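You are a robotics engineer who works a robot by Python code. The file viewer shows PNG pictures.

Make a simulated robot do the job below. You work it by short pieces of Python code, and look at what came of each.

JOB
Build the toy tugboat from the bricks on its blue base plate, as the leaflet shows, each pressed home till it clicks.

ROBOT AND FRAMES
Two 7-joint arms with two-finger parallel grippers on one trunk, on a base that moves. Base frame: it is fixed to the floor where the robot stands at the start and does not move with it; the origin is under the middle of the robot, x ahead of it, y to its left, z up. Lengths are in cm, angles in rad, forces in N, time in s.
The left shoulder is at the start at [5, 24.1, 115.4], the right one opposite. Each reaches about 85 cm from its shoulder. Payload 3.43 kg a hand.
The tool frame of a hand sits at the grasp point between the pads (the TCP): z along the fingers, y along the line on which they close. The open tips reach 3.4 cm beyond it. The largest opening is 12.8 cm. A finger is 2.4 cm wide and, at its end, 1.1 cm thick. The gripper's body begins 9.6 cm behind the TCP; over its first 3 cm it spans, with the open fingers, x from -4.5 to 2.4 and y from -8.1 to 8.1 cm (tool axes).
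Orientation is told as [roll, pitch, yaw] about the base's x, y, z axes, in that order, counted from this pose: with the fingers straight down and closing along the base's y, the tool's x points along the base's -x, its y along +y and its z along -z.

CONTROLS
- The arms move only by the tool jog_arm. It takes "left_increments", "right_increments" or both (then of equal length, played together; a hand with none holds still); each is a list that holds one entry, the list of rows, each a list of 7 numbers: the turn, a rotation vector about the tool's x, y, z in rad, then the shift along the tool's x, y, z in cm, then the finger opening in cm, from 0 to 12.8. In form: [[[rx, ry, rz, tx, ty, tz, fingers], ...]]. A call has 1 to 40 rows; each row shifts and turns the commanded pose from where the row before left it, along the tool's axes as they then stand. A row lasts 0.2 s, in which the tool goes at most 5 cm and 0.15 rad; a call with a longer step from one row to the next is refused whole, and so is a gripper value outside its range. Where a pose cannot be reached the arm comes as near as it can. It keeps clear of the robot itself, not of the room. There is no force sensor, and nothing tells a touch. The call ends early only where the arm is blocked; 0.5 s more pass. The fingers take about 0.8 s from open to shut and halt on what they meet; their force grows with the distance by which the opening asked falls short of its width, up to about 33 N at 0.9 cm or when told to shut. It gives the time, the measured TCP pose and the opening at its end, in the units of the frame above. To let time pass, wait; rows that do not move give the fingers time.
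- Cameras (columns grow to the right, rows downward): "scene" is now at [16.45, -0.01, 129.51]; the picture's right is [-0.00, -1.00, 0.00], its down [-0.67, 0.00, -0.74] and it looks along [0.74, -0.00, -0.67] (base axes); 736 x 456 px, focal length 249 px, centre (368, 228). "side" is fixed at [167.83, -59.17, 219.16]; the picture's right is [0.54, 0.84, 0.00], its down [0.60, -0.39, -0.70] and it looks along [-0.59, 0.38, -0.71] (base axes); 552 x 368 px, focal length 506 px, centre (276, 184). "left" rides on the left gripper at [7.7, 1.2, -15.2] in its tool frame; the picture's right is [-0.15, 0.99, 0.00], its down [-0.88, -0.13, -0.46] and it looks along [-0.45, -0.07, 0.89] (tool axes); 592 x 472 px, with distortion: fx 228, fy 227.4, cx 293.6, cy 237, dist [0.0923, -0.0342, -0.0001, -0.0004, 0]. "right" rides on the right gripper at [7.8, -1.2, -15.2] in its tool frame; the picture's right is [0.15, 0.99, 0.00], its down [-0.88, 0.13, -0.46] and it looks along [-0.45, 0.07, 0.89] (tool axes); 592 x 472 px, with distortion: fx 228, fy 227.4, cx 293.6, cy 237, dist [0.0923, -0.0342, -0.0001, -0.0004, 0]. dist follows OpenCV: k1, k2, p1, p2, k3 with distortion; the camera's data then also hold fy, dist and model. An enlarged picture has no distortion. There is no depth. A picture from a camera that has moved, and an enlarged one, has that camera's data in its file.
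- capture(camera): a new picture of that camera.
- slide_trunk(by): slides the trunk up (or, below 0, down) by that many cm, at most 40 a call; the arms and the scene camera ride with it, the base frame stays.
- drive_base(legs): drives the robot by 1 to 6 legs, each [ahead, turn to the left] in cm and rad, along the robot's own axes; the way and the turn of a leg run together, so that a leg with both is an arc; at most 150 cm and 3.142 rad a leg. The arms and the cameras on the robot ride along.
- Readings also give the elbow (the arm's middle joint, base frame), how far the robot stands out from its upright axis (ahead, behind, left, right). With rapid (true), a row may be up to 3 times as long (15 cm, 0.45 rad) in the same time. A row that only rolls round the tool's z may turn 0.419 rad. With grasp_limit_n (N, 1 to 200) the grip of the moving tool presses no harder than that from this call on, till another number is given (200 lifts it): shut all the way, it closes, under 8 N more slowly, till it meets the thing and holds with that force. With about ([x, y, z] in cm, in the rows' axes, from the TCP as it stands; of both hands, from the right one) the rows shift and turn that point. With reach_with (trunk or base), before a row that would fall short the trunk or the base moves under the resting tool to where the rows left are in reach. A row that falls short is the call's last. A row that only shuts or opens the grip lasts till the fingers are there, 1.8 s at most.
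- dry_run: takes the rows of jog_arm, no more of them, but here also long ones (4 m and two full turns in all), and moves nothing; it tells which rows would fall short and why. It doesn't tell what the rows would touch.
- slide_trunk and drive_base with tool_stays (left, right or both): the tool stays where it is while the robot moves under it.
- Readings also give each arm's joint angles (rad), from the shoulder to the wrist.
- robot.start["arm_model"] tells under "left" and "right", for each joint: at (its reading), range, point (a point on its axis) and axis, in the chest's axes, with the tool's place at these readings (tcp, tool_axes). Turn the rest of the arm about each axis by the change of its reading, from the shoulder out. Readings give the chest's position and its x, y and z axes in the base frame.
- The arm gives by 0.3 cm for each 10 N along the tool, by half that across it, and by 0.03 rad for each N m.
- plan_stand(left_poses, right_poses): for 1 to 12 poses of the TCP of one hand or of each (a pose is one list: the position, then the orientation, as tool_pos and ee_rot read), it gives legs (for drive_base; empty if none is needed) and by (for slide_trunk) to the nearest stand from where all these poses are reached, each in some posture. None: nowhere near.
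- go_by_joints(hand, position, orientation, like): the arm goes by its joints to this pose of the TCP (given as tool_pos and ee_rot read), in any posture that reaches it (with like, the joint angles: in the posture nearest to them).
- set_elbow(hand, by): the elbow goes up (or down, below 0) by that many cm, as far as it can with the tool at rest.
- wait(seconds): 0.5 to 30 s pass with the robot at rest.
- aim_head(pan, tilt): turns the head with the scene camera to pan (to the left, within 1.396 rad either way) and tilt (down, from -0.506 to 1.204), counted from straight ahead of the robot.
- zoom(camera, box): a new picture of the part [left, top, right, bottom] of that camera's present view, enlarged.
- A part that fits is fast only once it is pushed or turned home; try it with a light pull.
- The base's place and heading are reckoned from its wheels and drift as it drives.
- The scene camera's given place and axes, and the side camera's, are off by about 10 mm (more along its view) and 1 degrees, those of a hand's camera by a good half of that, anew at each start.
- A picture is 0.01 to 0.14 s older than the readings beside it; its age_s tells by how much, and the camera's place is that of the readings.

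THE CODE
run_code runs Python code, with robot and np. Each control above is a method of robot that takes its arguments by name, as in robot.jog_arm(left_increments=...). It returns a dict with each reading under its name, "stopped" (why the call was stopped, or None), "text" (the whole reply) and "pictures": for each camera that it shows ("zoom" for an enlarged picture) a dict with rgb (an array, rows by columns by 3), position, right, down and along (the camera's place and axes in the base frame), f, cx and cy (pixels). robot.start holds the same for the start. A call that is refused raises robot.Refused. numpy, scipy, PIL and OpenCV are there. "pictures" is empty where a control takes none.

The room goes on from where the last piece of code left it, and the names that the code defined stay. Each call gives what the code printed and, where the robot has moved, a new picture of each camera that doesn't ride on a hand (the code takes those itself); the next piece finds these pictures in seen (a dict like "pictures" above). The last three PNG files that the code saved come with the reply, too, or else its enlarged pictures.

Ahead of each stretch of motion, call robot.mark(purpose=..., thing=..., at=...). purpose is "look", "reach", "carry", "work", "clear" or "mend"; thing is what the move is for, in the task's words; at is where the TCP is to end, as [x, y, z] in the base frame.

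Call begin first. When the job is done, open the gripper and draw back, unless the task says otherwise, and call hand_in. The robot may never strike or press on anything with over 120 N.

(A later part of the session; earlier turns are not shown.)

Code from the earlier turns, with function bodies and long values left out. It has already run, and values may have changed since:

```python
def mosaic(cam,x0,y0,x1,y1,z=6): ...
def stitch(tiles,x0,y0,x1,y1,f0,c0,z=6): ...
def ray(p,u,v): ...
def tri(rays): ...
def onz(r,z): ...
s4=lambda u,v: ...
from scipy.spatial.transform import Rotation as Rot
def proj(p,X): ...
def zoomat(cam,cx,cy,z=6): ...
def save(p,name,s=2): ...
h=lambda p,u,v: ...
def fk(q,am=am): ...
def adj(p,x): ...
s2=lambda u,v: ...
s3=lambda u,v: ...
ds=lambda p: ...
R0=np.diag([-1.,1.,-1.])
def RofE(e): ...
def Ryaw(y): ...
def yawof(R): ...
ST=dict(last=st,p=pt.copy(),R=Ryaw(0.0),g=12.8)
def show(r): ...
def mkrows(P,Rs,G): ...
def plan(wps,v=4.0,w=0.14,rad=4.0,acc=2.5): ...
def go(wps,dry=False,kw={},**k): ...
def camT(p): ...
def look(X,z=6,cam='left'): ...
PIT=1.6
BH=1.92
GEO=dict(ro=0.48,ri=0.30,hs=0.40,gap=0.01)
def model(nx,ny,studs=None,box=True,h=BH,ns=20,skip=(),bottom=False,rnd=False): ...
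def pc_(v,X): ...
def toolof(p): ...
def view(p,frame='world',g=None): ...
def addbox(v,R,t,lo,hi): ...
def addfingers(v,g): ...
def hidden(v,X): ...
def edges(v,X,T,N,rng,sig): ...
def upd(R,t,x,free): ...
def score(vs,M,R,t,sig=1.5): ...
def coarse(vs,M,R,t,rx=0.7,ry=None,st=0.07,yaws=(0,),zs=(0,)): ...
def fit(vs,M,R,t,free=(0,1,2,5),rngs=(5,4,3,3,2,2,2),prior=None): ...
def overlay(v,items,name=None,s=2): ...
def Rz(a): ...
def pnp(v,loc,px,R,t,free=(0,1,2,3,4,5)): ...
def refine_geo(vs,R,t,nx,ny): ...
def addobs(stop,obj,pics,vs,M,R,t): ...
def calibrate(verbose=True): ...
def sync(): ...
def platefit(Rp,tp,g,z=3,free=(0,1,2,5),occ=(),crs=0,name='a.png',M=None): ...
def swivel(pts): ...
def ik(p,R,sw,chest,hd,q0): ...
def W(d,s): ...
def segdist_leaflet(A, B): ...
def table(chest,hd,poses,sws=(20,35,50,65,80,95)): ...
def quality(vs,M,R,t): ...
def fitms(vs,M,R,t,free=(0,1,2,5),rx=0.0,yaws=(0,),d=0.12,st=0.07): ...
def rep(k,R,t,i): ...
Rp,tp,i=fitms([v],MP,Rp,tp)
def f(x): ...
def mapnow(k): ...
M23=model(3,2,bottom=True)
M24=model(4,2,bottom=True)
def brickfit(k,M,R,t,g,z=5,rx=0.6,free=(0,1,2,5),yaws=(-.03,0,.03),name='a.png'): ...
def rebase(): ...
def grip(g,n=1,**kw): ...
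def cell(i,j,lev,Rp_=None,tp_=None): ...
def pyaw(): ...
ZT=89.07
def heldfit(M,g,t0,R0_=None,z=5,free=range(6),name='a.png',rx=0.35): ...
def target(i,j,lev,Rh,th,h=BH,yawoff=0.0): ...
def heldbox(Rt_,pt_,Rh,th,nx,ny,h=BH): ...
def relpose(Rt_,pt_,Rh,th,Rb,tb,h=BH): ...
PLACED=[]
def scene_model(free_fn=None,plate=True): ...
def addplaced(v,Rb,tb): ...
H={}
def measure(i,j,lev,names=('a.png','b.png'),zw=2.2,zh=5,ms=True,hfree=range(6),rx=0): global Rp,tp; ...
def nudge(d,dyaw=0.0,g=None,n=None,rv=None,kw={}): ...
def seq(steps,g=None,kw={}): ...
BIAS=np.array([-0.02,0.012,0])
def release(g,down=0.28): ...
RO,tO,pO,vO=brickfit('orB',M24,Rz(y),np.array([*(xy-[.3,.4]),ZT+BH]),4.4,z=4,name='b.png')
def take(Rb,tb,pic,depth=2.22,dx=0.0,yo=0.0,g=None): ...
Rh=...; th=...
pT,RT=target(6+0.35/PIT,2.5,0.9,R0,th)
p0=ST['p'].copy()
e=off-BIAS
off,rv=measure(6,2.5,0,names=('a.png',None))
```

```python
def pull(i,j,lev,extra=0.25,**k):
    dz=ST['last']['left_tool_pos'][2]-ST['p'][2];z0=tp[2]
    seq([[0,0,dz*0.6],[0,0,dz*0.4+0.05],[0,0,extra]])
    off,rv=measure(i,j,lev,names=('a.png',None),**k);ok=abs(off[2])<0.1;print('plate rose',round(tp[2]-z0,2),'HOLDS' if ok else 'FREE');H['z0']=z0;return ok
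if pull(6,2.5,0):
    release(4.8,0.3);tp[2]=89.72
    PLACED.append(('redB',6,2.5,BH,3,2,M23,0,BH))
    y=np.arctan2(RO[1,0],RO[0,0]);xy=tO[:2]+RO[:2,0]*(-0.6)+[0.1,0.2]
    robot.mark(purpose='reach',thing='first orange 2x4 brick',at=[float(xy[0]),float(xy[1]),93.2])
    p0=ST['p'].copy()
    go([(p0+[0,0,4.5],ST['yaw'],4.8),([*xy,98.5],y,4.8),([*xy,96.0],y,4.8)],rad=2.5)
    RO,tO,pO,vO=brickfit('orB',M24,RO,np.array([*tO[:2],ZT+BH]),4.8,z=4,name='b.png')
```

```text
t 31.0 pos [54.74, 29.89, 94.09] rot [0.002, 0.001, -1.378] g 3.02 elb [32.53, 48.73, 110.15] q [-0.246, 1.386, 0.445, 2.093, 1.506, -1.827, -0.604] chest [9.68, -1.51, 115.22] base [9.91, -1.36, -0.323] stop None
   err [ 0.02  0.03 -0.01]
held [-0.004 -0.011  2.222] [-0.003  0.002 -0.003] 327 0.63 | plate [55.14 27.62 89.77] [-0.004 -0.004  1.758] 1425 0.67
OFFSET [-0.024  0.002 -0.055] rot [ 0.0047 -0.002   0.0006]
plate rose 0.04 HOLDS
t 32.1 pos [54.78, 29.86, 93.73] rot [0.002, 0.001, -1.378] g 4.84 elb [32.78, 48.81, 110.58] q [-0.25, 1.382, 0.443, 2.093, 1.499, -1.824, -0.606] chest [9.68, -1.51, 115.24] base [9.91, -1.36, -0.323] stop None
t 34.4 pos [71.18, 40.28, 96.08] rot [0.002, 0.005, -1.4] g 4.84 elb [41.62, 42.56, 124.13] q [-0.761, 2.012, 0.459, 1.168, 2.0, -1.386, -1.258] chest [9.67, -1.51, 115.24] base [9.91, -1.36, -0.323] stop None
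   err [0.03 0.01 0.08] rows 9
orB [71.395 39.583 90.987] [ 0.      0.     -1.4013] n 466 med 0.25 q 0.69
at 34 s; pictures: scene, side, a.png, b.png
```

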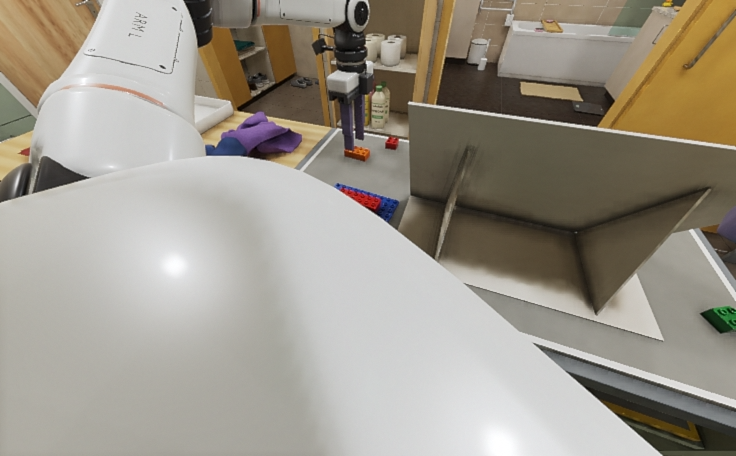

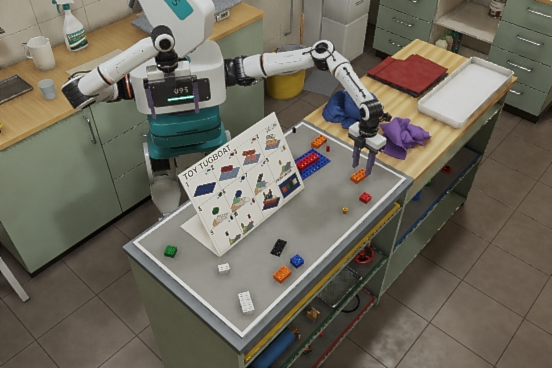

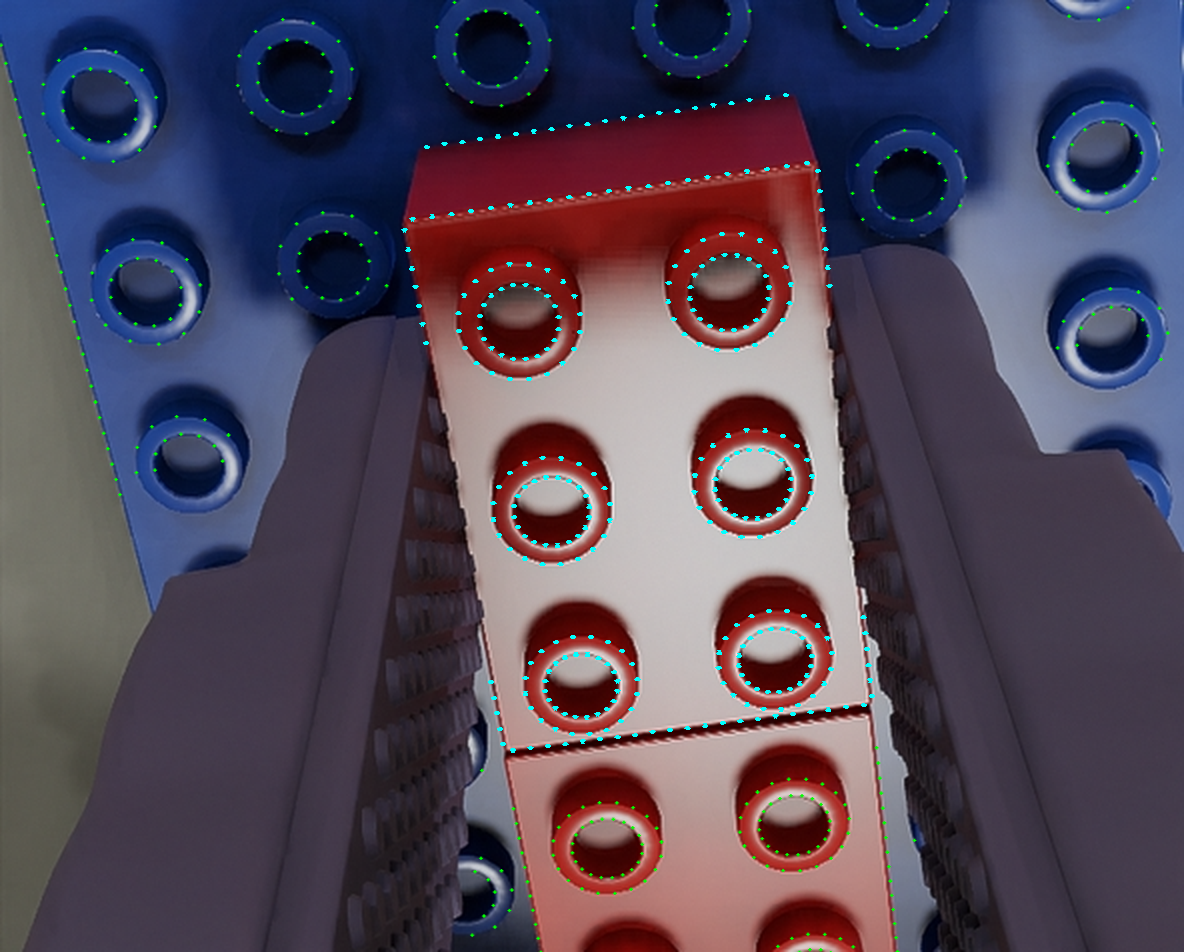

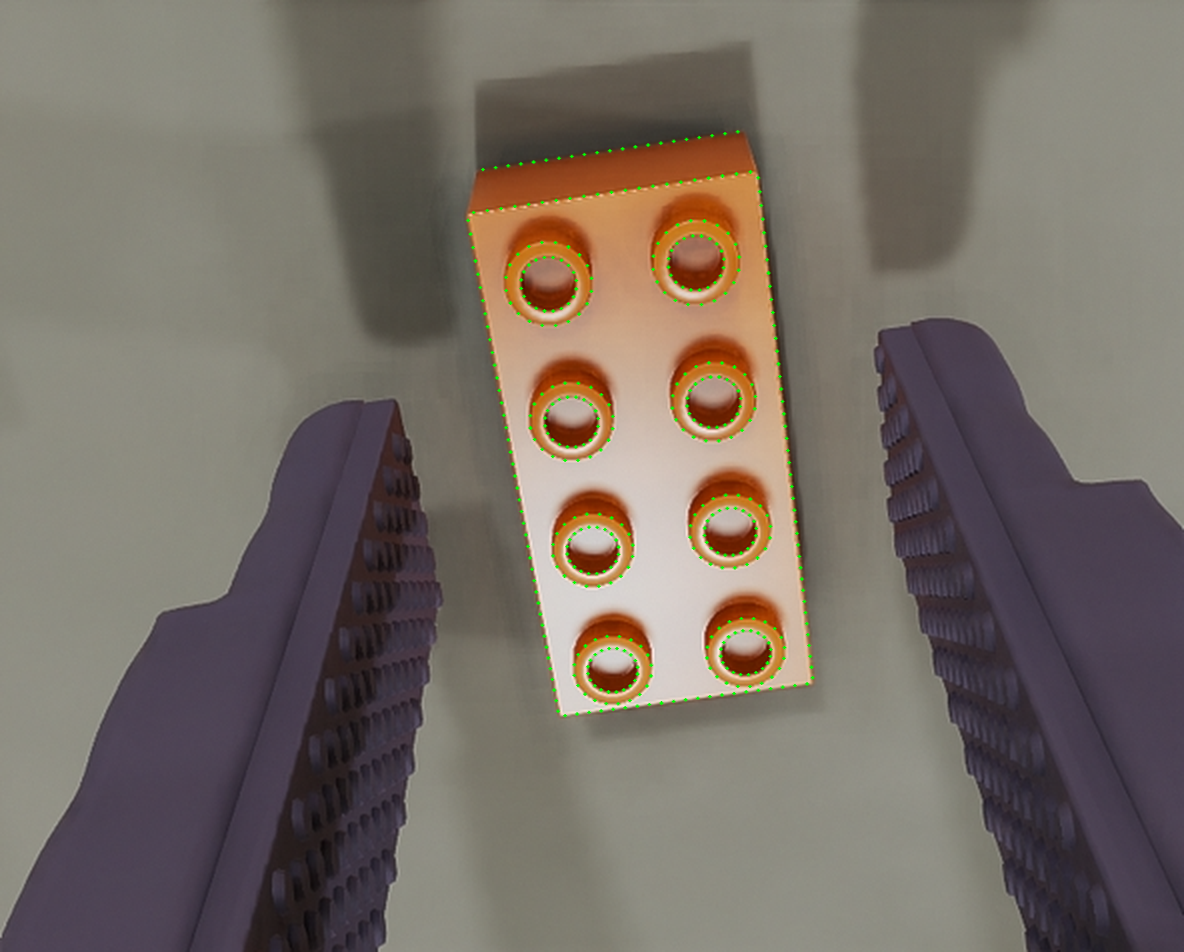

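```python
take(RO,tO,pO,dx=-0.8)
Rh,th,ph,vh=heldfit(M24,3.2,[-0.8,0,2.2],z=4.3,name=None)
H.clear();H.update(name='first orange 2x4 brick',M=M24,R=Rh,t=th,nx=4,ny=2,h=BH,yo=0)
pT,RT=target(2.5,2.5,BH+0.9,R0,th)
robot.mark(purpose='carry',thing=H['name'],at=list(map(float,pT-[0,0,.9])))
p0=ST['p'].copy()
go([(p0+[0,0,4.8],ST['yaw'],0),(pT+[0,0,1.4],pyaw(),0),(pT,pyaw(),0)],v=3.5,rad=2.5)
off,rv=measure(2.5,2.5,BH,zh=4.3)
```

```text
t 36.4 pos [70.98, 40.39, 93.26] rot [0.003, 0.004, -1.407] g 3.05 elb [41.72, 43.14, 123.29] q [-0.817, 1.997, 0.457, 1.182, 1.998, -1.321, -1.265] chest [9.68, -1.51, 115.24] base [9.91, -1.36, -0.323] stop None
held [-0.786 -0.008  2.221] rot [ 0.001  -0.0044  0.007 ] 446 0.25 0.68
t 39.0 pos [55.58, 25.29, 96.61] rot [0.002, -0.003, -1.389] g 3.05 elb [35.2, 47.55, 120.89] q [-0.278, 1.752, 0.353, 2.086, 1.758, -1.543, -0.494] chest [9.84, -1.32, 115.22] base [9.91, -1.36, -0.323] stop None
   err [-0.02  0.04 -0.07] rows 11
held [-0.742 -0.006  2.138] [-0.003  0.003  0.006] 435 0.65 | plate [55.26 27.62 89.77] [-0.006  0.001  1.761] 940 0.29
OFFSET [ 0.179 -0.156  0.94 ] rot [ 0.0091 -0.0038 -0.0022]
at 39 s; pictures: scene, side, a.png, b.png
```

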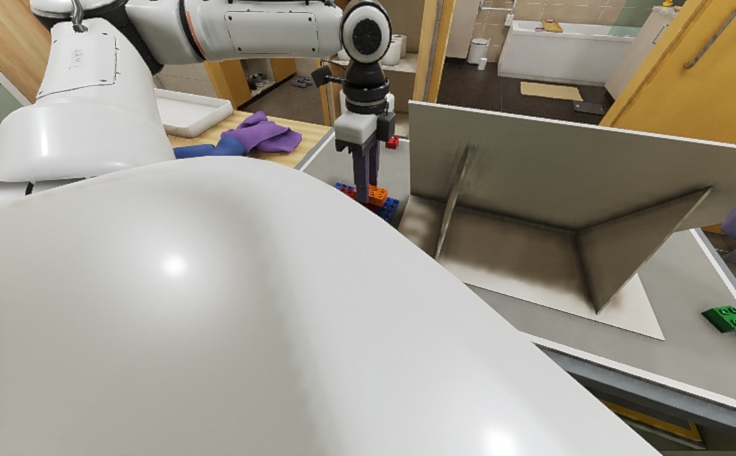

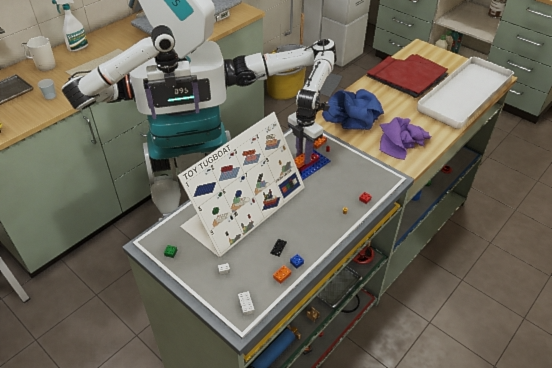

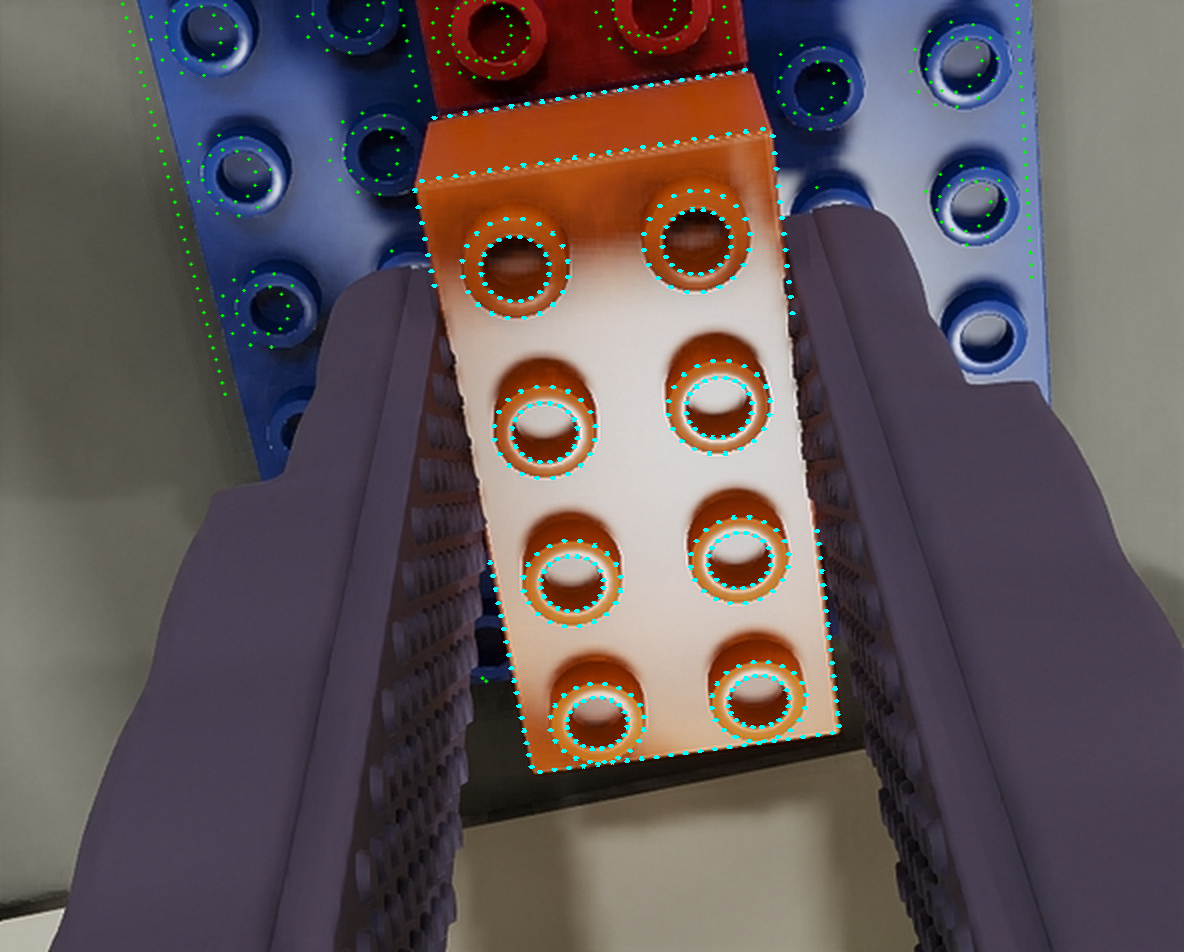

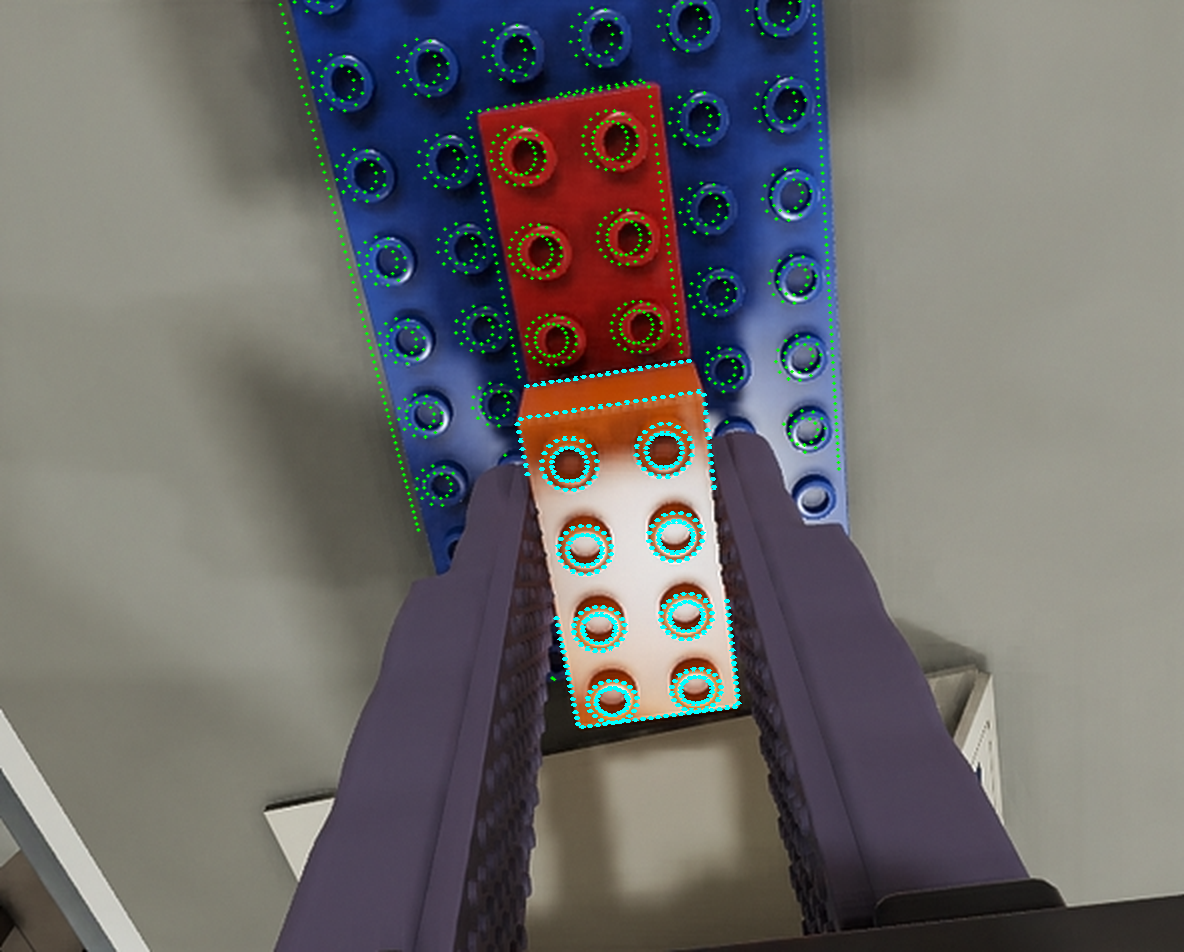

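```python
M24s=model(4,2,box=False);M23s=model(3,2,box=False)
for nm,p,t0 in (('table',ph,th),('now',H['views'][0],th)):
    v=view(p,'tool');addfingers(v,3.2)
    for M,lab in ((M24,'all'),(M24s,'studs')):
        for free in (range(6),(0,1,2,5),(0,1,5)):
            R,t,i=fitms([v],M,R0@Rz(0.006),t0.copy(),free=free);print(nm,lab,len(free),t.round(3),Rot.from_matrix(R0.T@R).as_rotvec().round(3),i['q'])
    g0=dict(GEO);R,t=refine_geo([v],R,t,4,2);print(t);GEO.update(g0)
```

```text
table all 6 [-0.786 -0.008  2.221] [ 0.001 -0.004  0.007] 0.68
table all 4 [-0.777 -0.007  2.203] [0.    0.    0.007] 0.66
table all 3 [-0.785 -0.008  2.221] [0.    0.    0.007] 0.65
table studs 6 [-0.754 -0.006  2.163] [-0.     0.002  0.006] 0.73
table studs 4 [-0.762 -0.007  2.177] [0.    0.    0.006] 0.72
table studs 3 [-0.784 -0.008  2.221] [0.    0.    0.006] 0.69
{'ro': np.float64(0.4638391301685061), 'ri': np.float64(0.3013932077364391), 'hs': np.float64(0.42400290041169164), 'gap': np.float64(0.03296865790762351)} 0.2606251842361641
[-0.7631347  -0.00581767  2.17352029]
now all 6 [-0.743 -0.006  2.14 ] [-0.004  0.002  0.006] 0.63
now all 4 [-0.752 -0.006  2.156] [0.    0.    0.006] 0.64
now all 3 [-0.785 -0.009  2.221] [0.    0.    0.006] 0.6
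now studs 6 [-0.75  -0.005  2.156] [-0.001  0.001  0.006] 0.69
now studs 4 [-0.754 -0.005  2.162] [0.    0.    0.006] 0.68
now studs 3 [-0.784 -0.007  2.221] [0.    0.    0.006] 0.65
{'ro': np.float64(0.46293368509400834), 'ri': np.float64(0.3037517135875835), 'hs': np.float64(0.4072776912602794), 'gap': np.float64(0.022999497661570605)} 0.247778258360168
[-0.76325562 -0.0074702   2.15861937]
at 39 s; pictures: none, as the robot has not moved
```

```python
GEO.update(gap=0.03,hs=0.42)
MP=model(10,6,ns=12);M23=model(3,2,bottom=True);M24=model(4,2,bottom=True);M22=model(2,2,bottom=True)
M24s=model(4,2,box=False,ns=28);M23s=model(3,2,box=False,ns=28);M22s=model(2,2,box=False,ns=36)
PLACED[:]=[('redA',3,2.5,BH,3,2,M23s,0,BH),('redB',6,2.5,BH,3,2,M23s,0,BH)]
_fitms=fitms
def fitms(vs,M,R,t,free=(0,1,2,5),rx=0.0,yaws=(0,),d=0.12,st=0.07):
    a=_fitms(vs,M,R,t,free,rx,yaws,d,st)
    if a[2]['q']<0.5:
        b=_fitms(vs,M,R,t,free,max(rx,0.56),(-0.015,0,0.015),d,st)
        if b[2]['q']>a[2]['q']: a=b
    return a
BIAS=np.array([0.0,0.005,0])
H['M']=M24s
off,rv=measure(2.5,2.5,BH,zh=4.3,names=('a.png','b.png'))
```

```text
held [-0.767 -0.006  2.18 ] [-0.001 -0.002  0.006] 447 0.65 | plate [55.43 27.61 89.77] [-0.002 -0.004  1.758] 1295 0.72
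OFFSET [0.2   0.009 0.91 ] rot [0.0027 0.0051 0.0001]
at 39 s; pictures: a.png, b.png
```

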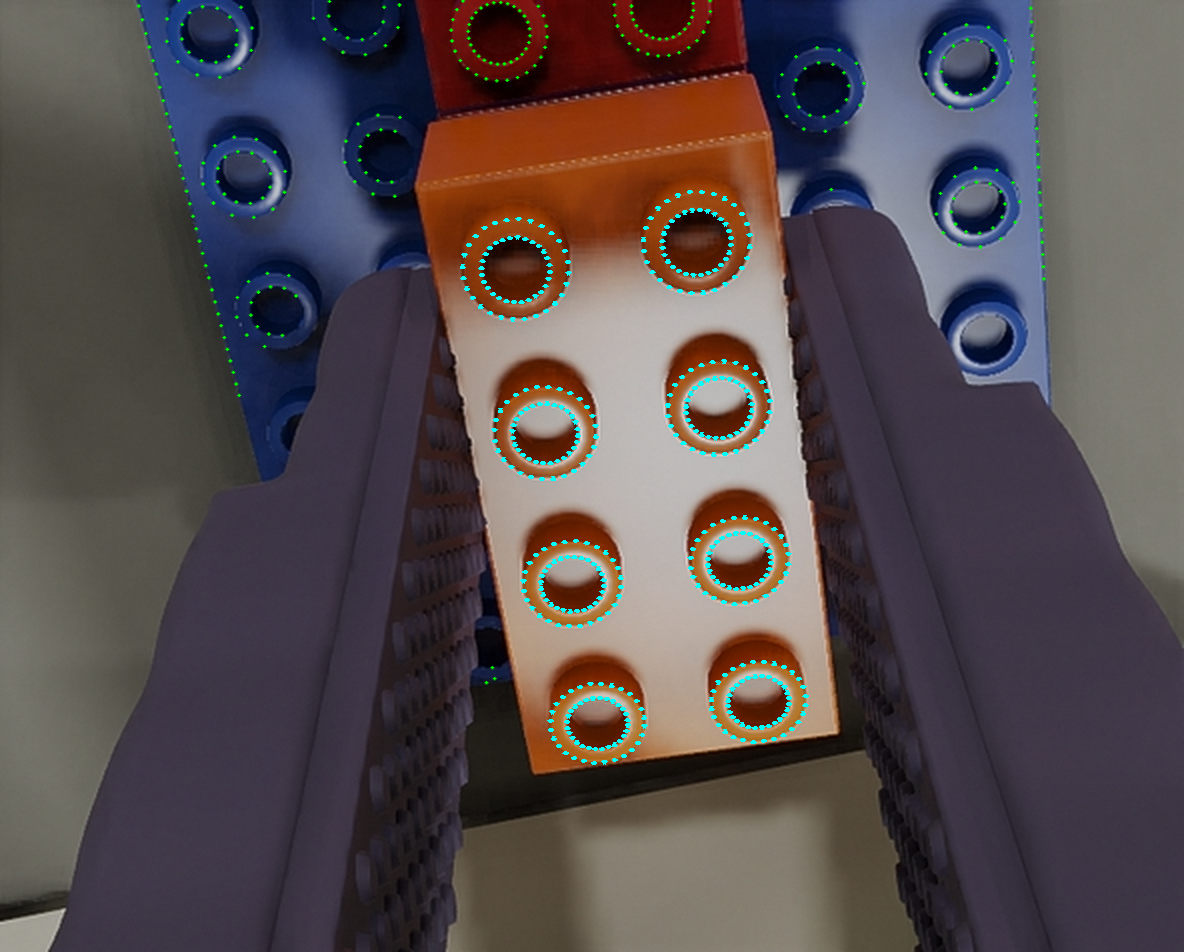

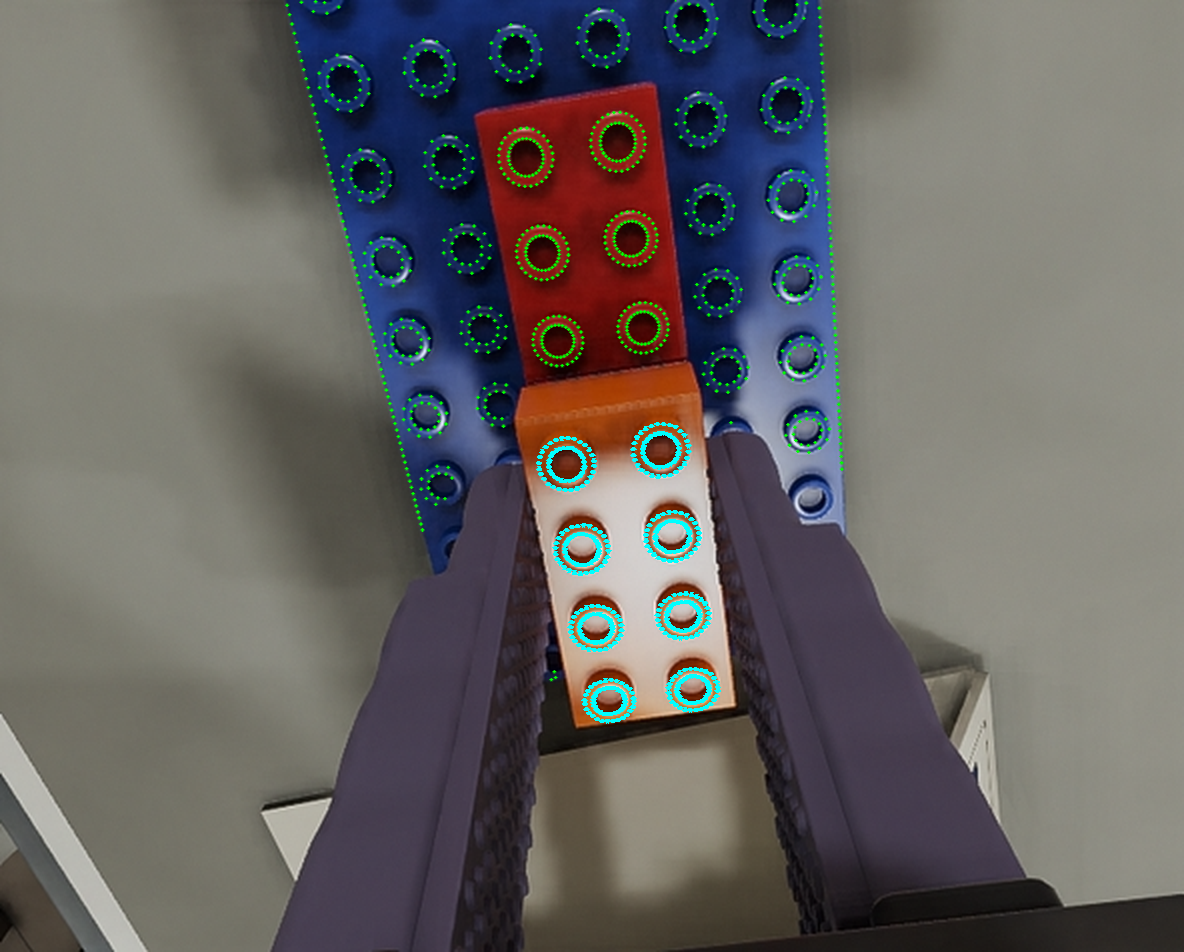

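```python
def align(i,j,lev,off,rv,hover=0.5,tol=0.07,**k):
    for it in range(3):
        e=off-BIAS
        nudge([-e[0],-e[1],hover-e[2] if it==0 else max(0,hover-0.03-e[2])],dyaw=-rv[2] if abs(rv[2])>0.005 else 0)
        off,rv=measure(i,j,lev,names=(None,None),**k)
        if np.abs((off-BIAS)[:2]).max()<tol and abs(rv[2])<0.012: break
    return off,rv
def press(i,j,lev,off,over=0.75,**k):
    robot.mark(purpose='work',thing=H['name'],at=list(map(float,ST['p']-[0,0,off[2]])))
    e=off-BIAS;a=max(0,e[2]-0.44);rest=e[2]+over-a-0.15
    seq([[-e[0],-e[1],-a],[0,0,-0.15],[0,0,-rest*0.28],[0,0,-rest*0.38],[0,0,-rest*0.34]])
    return measure(i,j,lev,names=('a.png',None),**k)
off,rv=align(2.5,2.5,BH,off,rv,zh=4.3)
off,rv=press(2.5,2.5,BH,off,zh=4.3)
```

```text
t 39.5 pos [55.69, 24.94, 96.37] rot [0.002, -0.001, -1.389] g 3.05 elb [35.23, 47.15, 121.03] q [-0.298, 1.766, 0.353, 2.089, 1.756, -1.518, -0.489] chest [9.85, -1.34, 115.22] base [9.91, -1.36, -0.323] stop None
   err [ 0.05 -0.11  0.1 ]
held [-0.76  -0.005  2.165] [ 0.001 -0.003  0.006] 448 0.68 | plate [55.19 27.5  89.67] [-0.001 -0.001  1.756] 1267 0.74
OFFSET [-0.059  0.017  0.483] rot [ 0.0008  0.0034 -0.0011]
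t 40.7 pos [55.73, 25.06, 96.06] rot [0.006, 0.004, -1.388] g 3.05 elb [35.9, 47.25, 121.28] q [-0.309, 1.773, 0.351, 2.084, 1.752, -1.508, -0.49] chest [9.65, -1.39, 115.24] base [9.91, -1.36, -0.323] stop None
   err [ 0.09 -0.05  1.02]
held [-0.753 -0.005  2.152] [ 0.001 -0.001  0.006] 447 0.69 | plate [55.25 27.48 89.74] [-0.003 -0.002  1.76 ] 1280 0.73
OFFSET [-0.001 -0.072  0.419] rot [-0.003  -0.001  -0.0012]
at 41 s; pictures: scene, side, a.png
```

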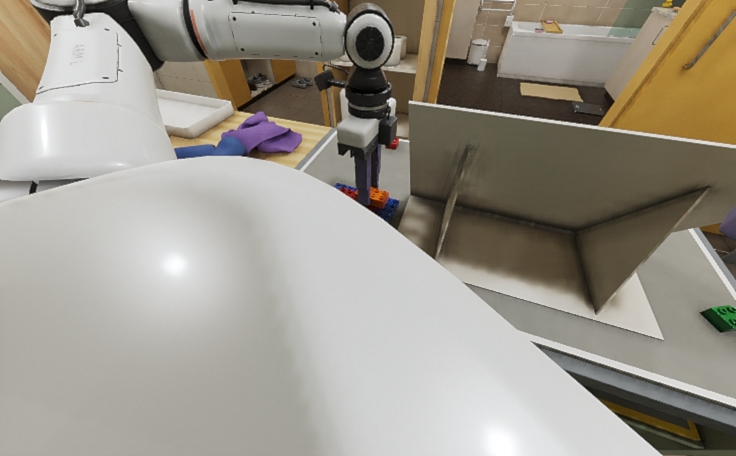

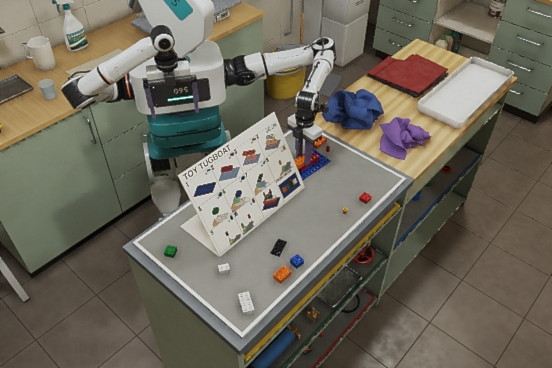

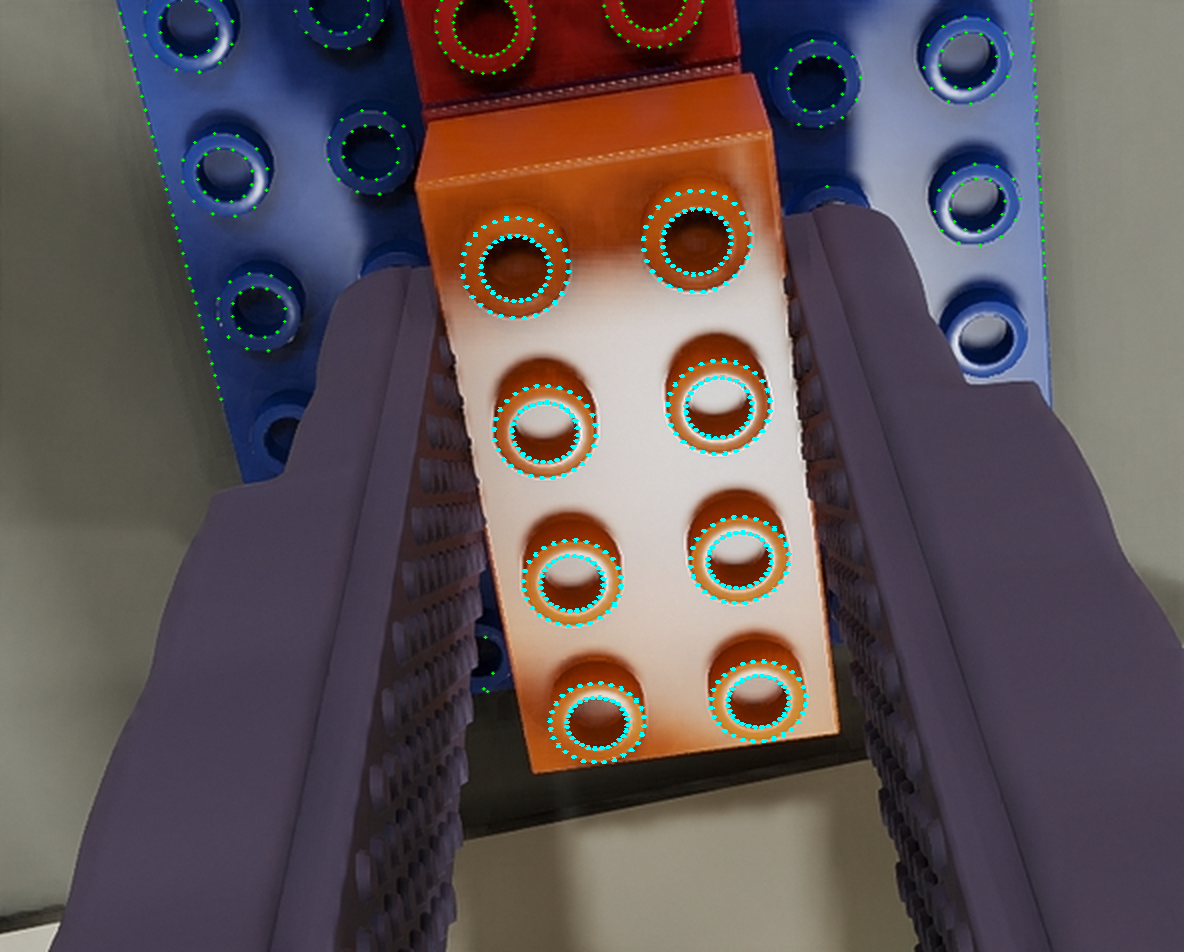

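```python
seq([[0,0,0.5],[0,0.03,0.36],[0,0.06,0.0],[0,0,-0.15],[0,0,-0.15]])
off,rv=measure(2.5,2.5,BH,zh=4.3,names=(None,None))
if off[2]<0.37:
    dz=ST['last']['left_tool_pos'][2]-ST['p'][2];rest=off[2]+0.75-dz
    seq([[0,0,-rest/3]]*3)
    off,rv=measure(2.5,2.5,BH,zh=4.3,names=('a.png',None))
```

```text
t 41.9 pos [55.6, 25.13, 96.22] rot [0.01, 0.003, -1.384] g 3.04 elb [35.47, 47.41, 120.9] q [-0.293, 1.763, 0.346, 2.096, 1.744, -1.517, -0.478] chest [9.91, -1.4, 115.04] base [9.91, -1.36, -0.323] stop None
   err [0.05 0.03 0.62]
held [-0.756 -0.004  2.158] [-0.001 -0.002  0.005] 448 0.69 | plate [55.27 27.5  89.66] [-0.002 -0.001  1.759] 1274 0.73
OFFSET [ 0.002 -0.084  0.419] rot [-0.0072 -0.0001  0.0043]
at 42 s; pictures: scene, side, 226_zoom.png, 228_zoom.png
```

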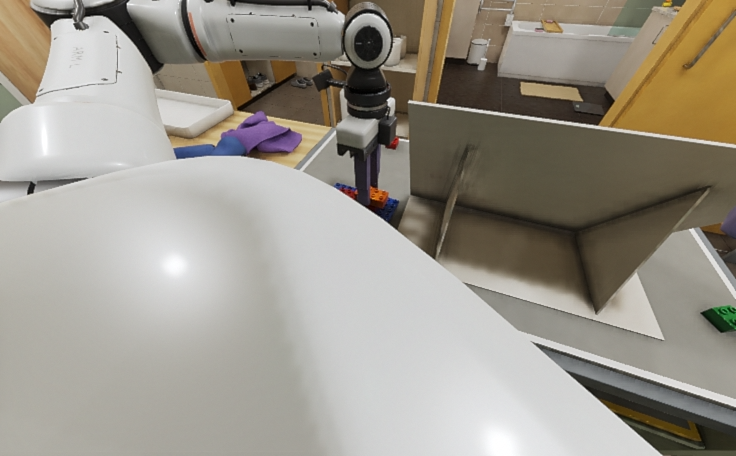

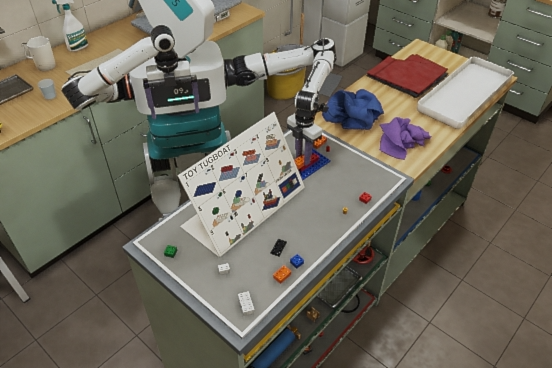

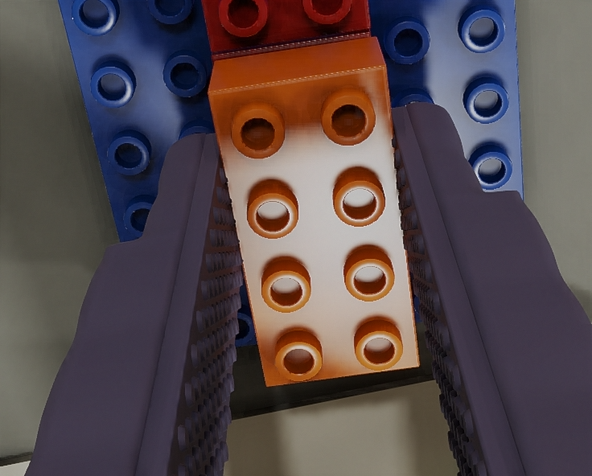

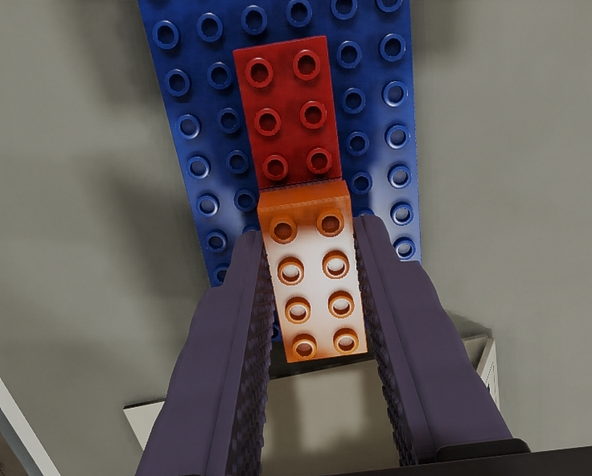

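```python
seq([[0,0,0.4],[0,0,0.27]])
off,rv=measure(2.5,2.5,BH,zh=4.3,names=(None,None))
```

```text
t 42.7 pos [55.62, 25.1, 96.25] rot [0.003, 0.001, -1.382] g 3.04 elb [35.55, 47.68, 120.71] q [-0.286, 1.759, 0.344, 2.096, 1.749, -1.524, -0.476] chest [9.86, -1.38, 115.22] base [9.91, -1.36, -0.323] stop None
   err [ 0.07  0.   -0.02]
held [-0.756 -0.005  2.158] [-0.001 -0.002  0.005] 447 0.69 | plate [55.23 27.54 89.74] [-0.002  0.004  1.764] 1268 0.73
OFFSET [0.002 0.019 0.37 ] rot [-0.0014 -0.0042  0.001 ]
at 43 s; pictures: scene, side, 233_zoom.png, 235_zoom.png
```

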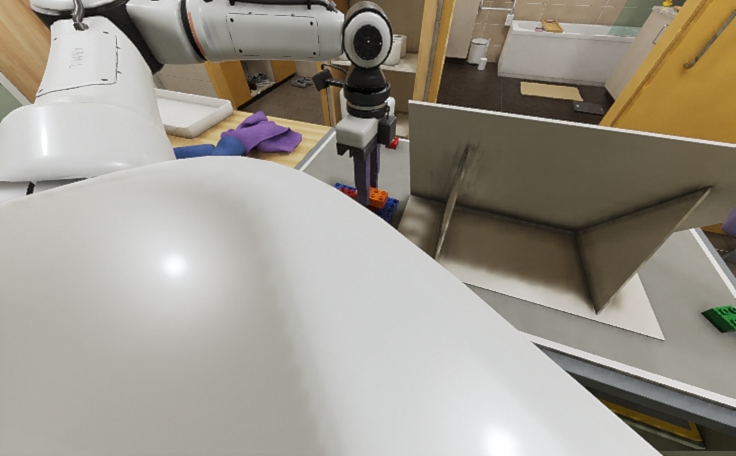

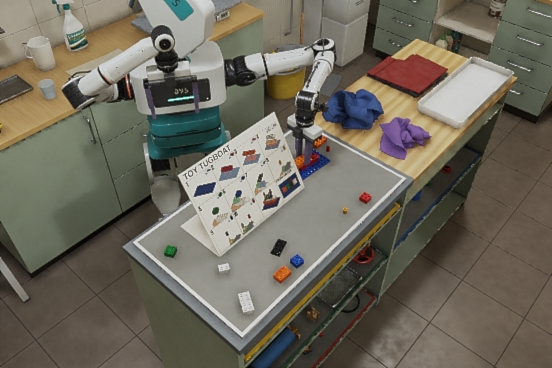

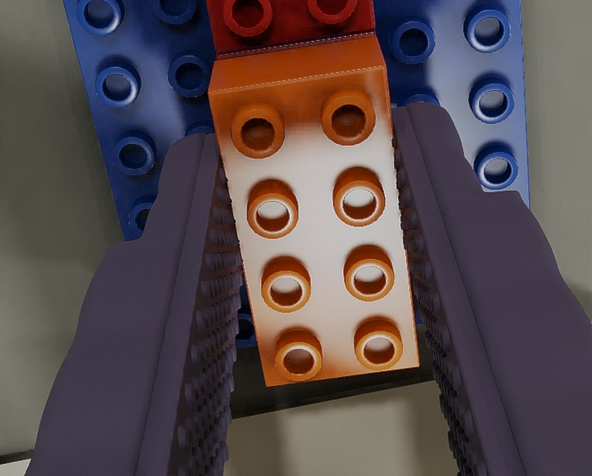

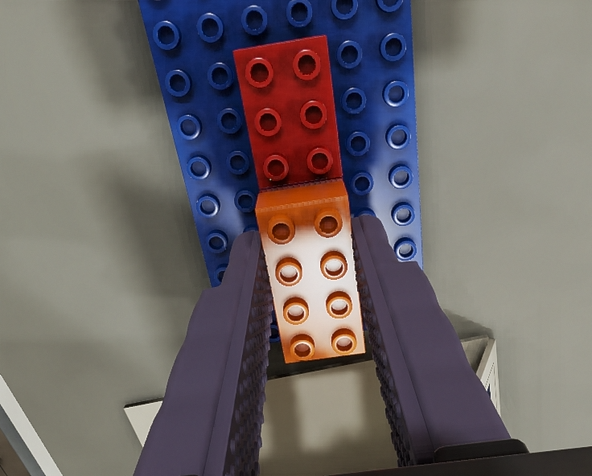

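```python
def push(i,j,lev,off,over=0.75,**k):
    dz=max(0,ST['last']['left_tool_pos'][2]-ST['p'][2]);rest=off[2]+over-dz
    seq([[0,0,-rest*f] for f in (0.18,0.27,0.3,0.25)])
    return measure(i,j,lev,names=('a.png',None),**k)
off,rv=push(2.5,2.5,BH,off,zh=4.3)
```

```text
t 43.8 pos [55.69, 25.13, 95.75] rot [0.009, 0.002, -1.383] g 3.04 elb [35.53, 47.46, 120.71] q [-0.3, 1.763, 0.339, 2.098, 1.737, -1.506, -0.475] chest [9.73, -1.5, 115.19] base [9.91, -1.36, -0.323] stop None
   err [0.14 0.03 0.6 ]
held [-0.757 -0.006  2.159] [-0.001 -0.002  0.004] 447 0.7 | plate [55.29 27.48 89.76] [-0.003 -0.001  1.763] 1285 0.74
OFFSET [-0.003 -0.008 -0.004] rot [-0.0058 -0.0006  0.0001]
at 44 s; pictures: scene, side, a.png
```

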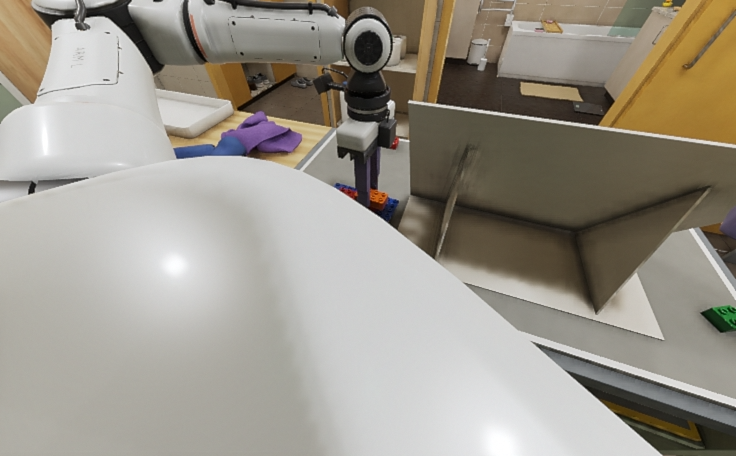

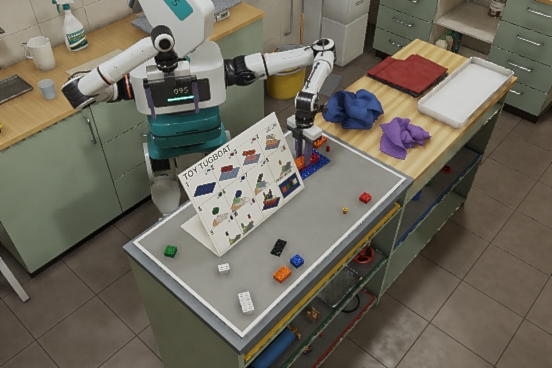

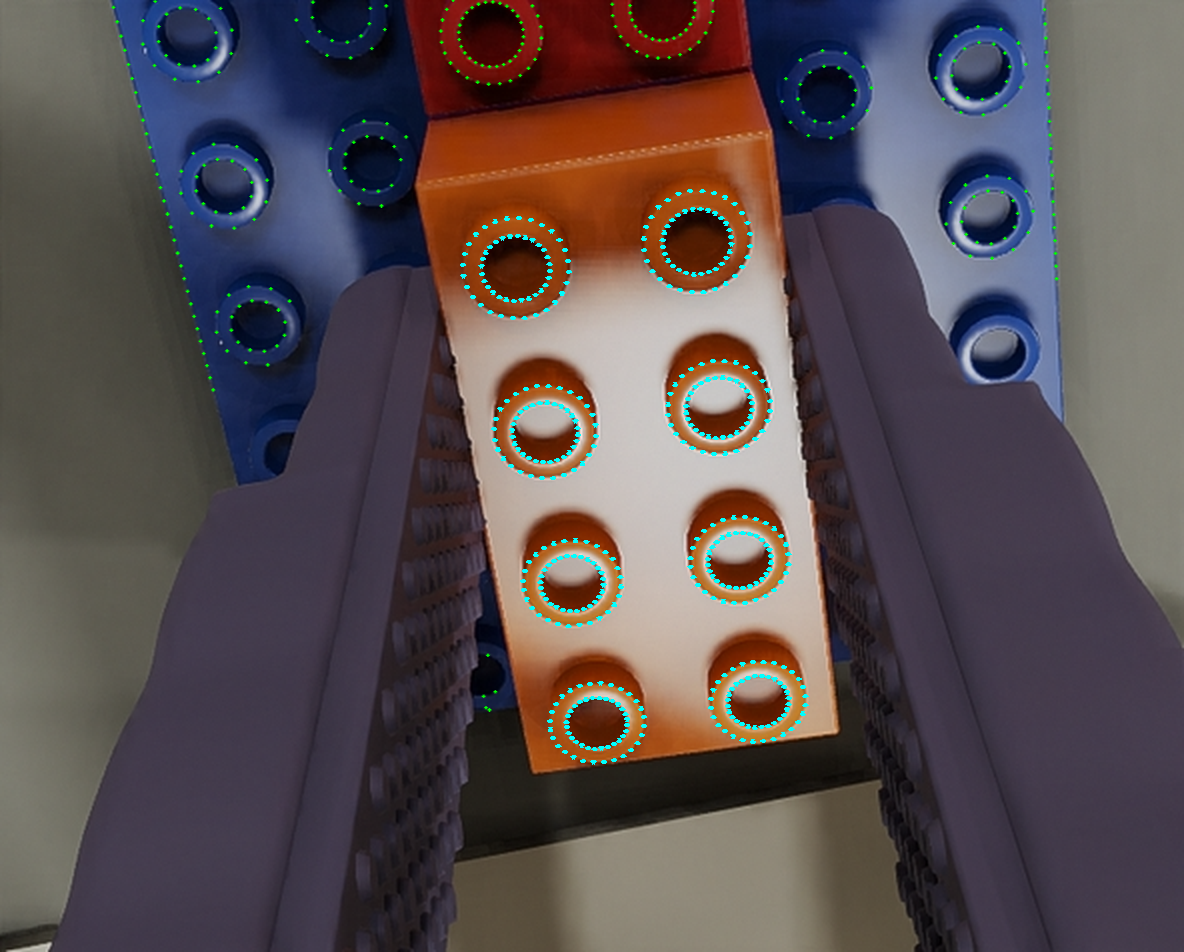

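```python
BIAS=np.zeros(3)
if pull(2.5,2.5,BH,zh=4.3):
    release(4.6,0.3);tp[2]=89.72
    PLACED.append(('orB',2.5,2.5,2*BH,4,2,M24s,0,BH))
    y=-1.2725;c=np.array([47.5,38.6,ZT+BH]);xy=(c+Rz(y)@[0.8,0,0])[:2]
    robot.mark(purpose='reach',thing='second orange 2x4 brick',at=[float(xy[0]),float(xy[1]),93.2])
    p0=ST['p'].copy()
    go([(p0+[0,0,3.6],ST['yaw'],4.6),([*xy,99.0],y,4.6),([*xy,96.0],y,4.6)],rad=2.0,v=3.5)
    RO,tO,pO,vO=brickfit('orA',M24,Rz(y),c,4.6,z=3.5,name='b.png')
```

```text
t 44.7 pos [55.61, 25.19, 95.98] rot [0.005, 0.0, -1.381] g 3.04 elb [35.7, 47.25, 120.83] q [-0.288, 1.758, 0.339, 2.096, 1.745, -1.517, -0.478] chest [9.75, -1.46, 115.07] base [9.91, -1.36, -0.323] stop None
   err [ 0.06  0.09 -0.07]
held [-0.758 -0.006  2.16 ] [-0.001 -0.002  0.004] 448 0.69 | plate [55.08 27.53 89.95] [0.002 0.001 1.763] 1279 0.74
OFFSET [-0.003 -0.009 -0.006] rot [-0.0043 -0.001   0.0002]
plate rose 0.18 HOLDS
t 45.7 pos [55.62, 25.21, 95.67] rot [0.005, 0.0, -1.381] g 4.64 elb [35.33, 47.03, 120.67] q [-0.293, 1.758, 0.335, 2.096, 1.74, -1.511, -0.476] chest [9.75, -1.46, 115.08] base [9.91, -1.36, -0.323] stop None
t 48.0 pos [47.73, 37.85, 95.91] rot [0.005, 0.002, -1.274] g 4.64 elb [22.66, 50.25, 107.96] q [-0.976, 1.126, 1.325, 2.194, 1.538, -1.955, -0.747] chest [9.75, -1.43, 115.31] base [9.91, -1.36, -0.323] stop None
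   err [-0.01  0.01 -0.09] rows 9
orA [47.518 38.728 90.969] [ 0.      0.     -1.2683] n 464 med 0.25 q 0.7
at 48 s; pictures: scene, side, a.png, b.png
```

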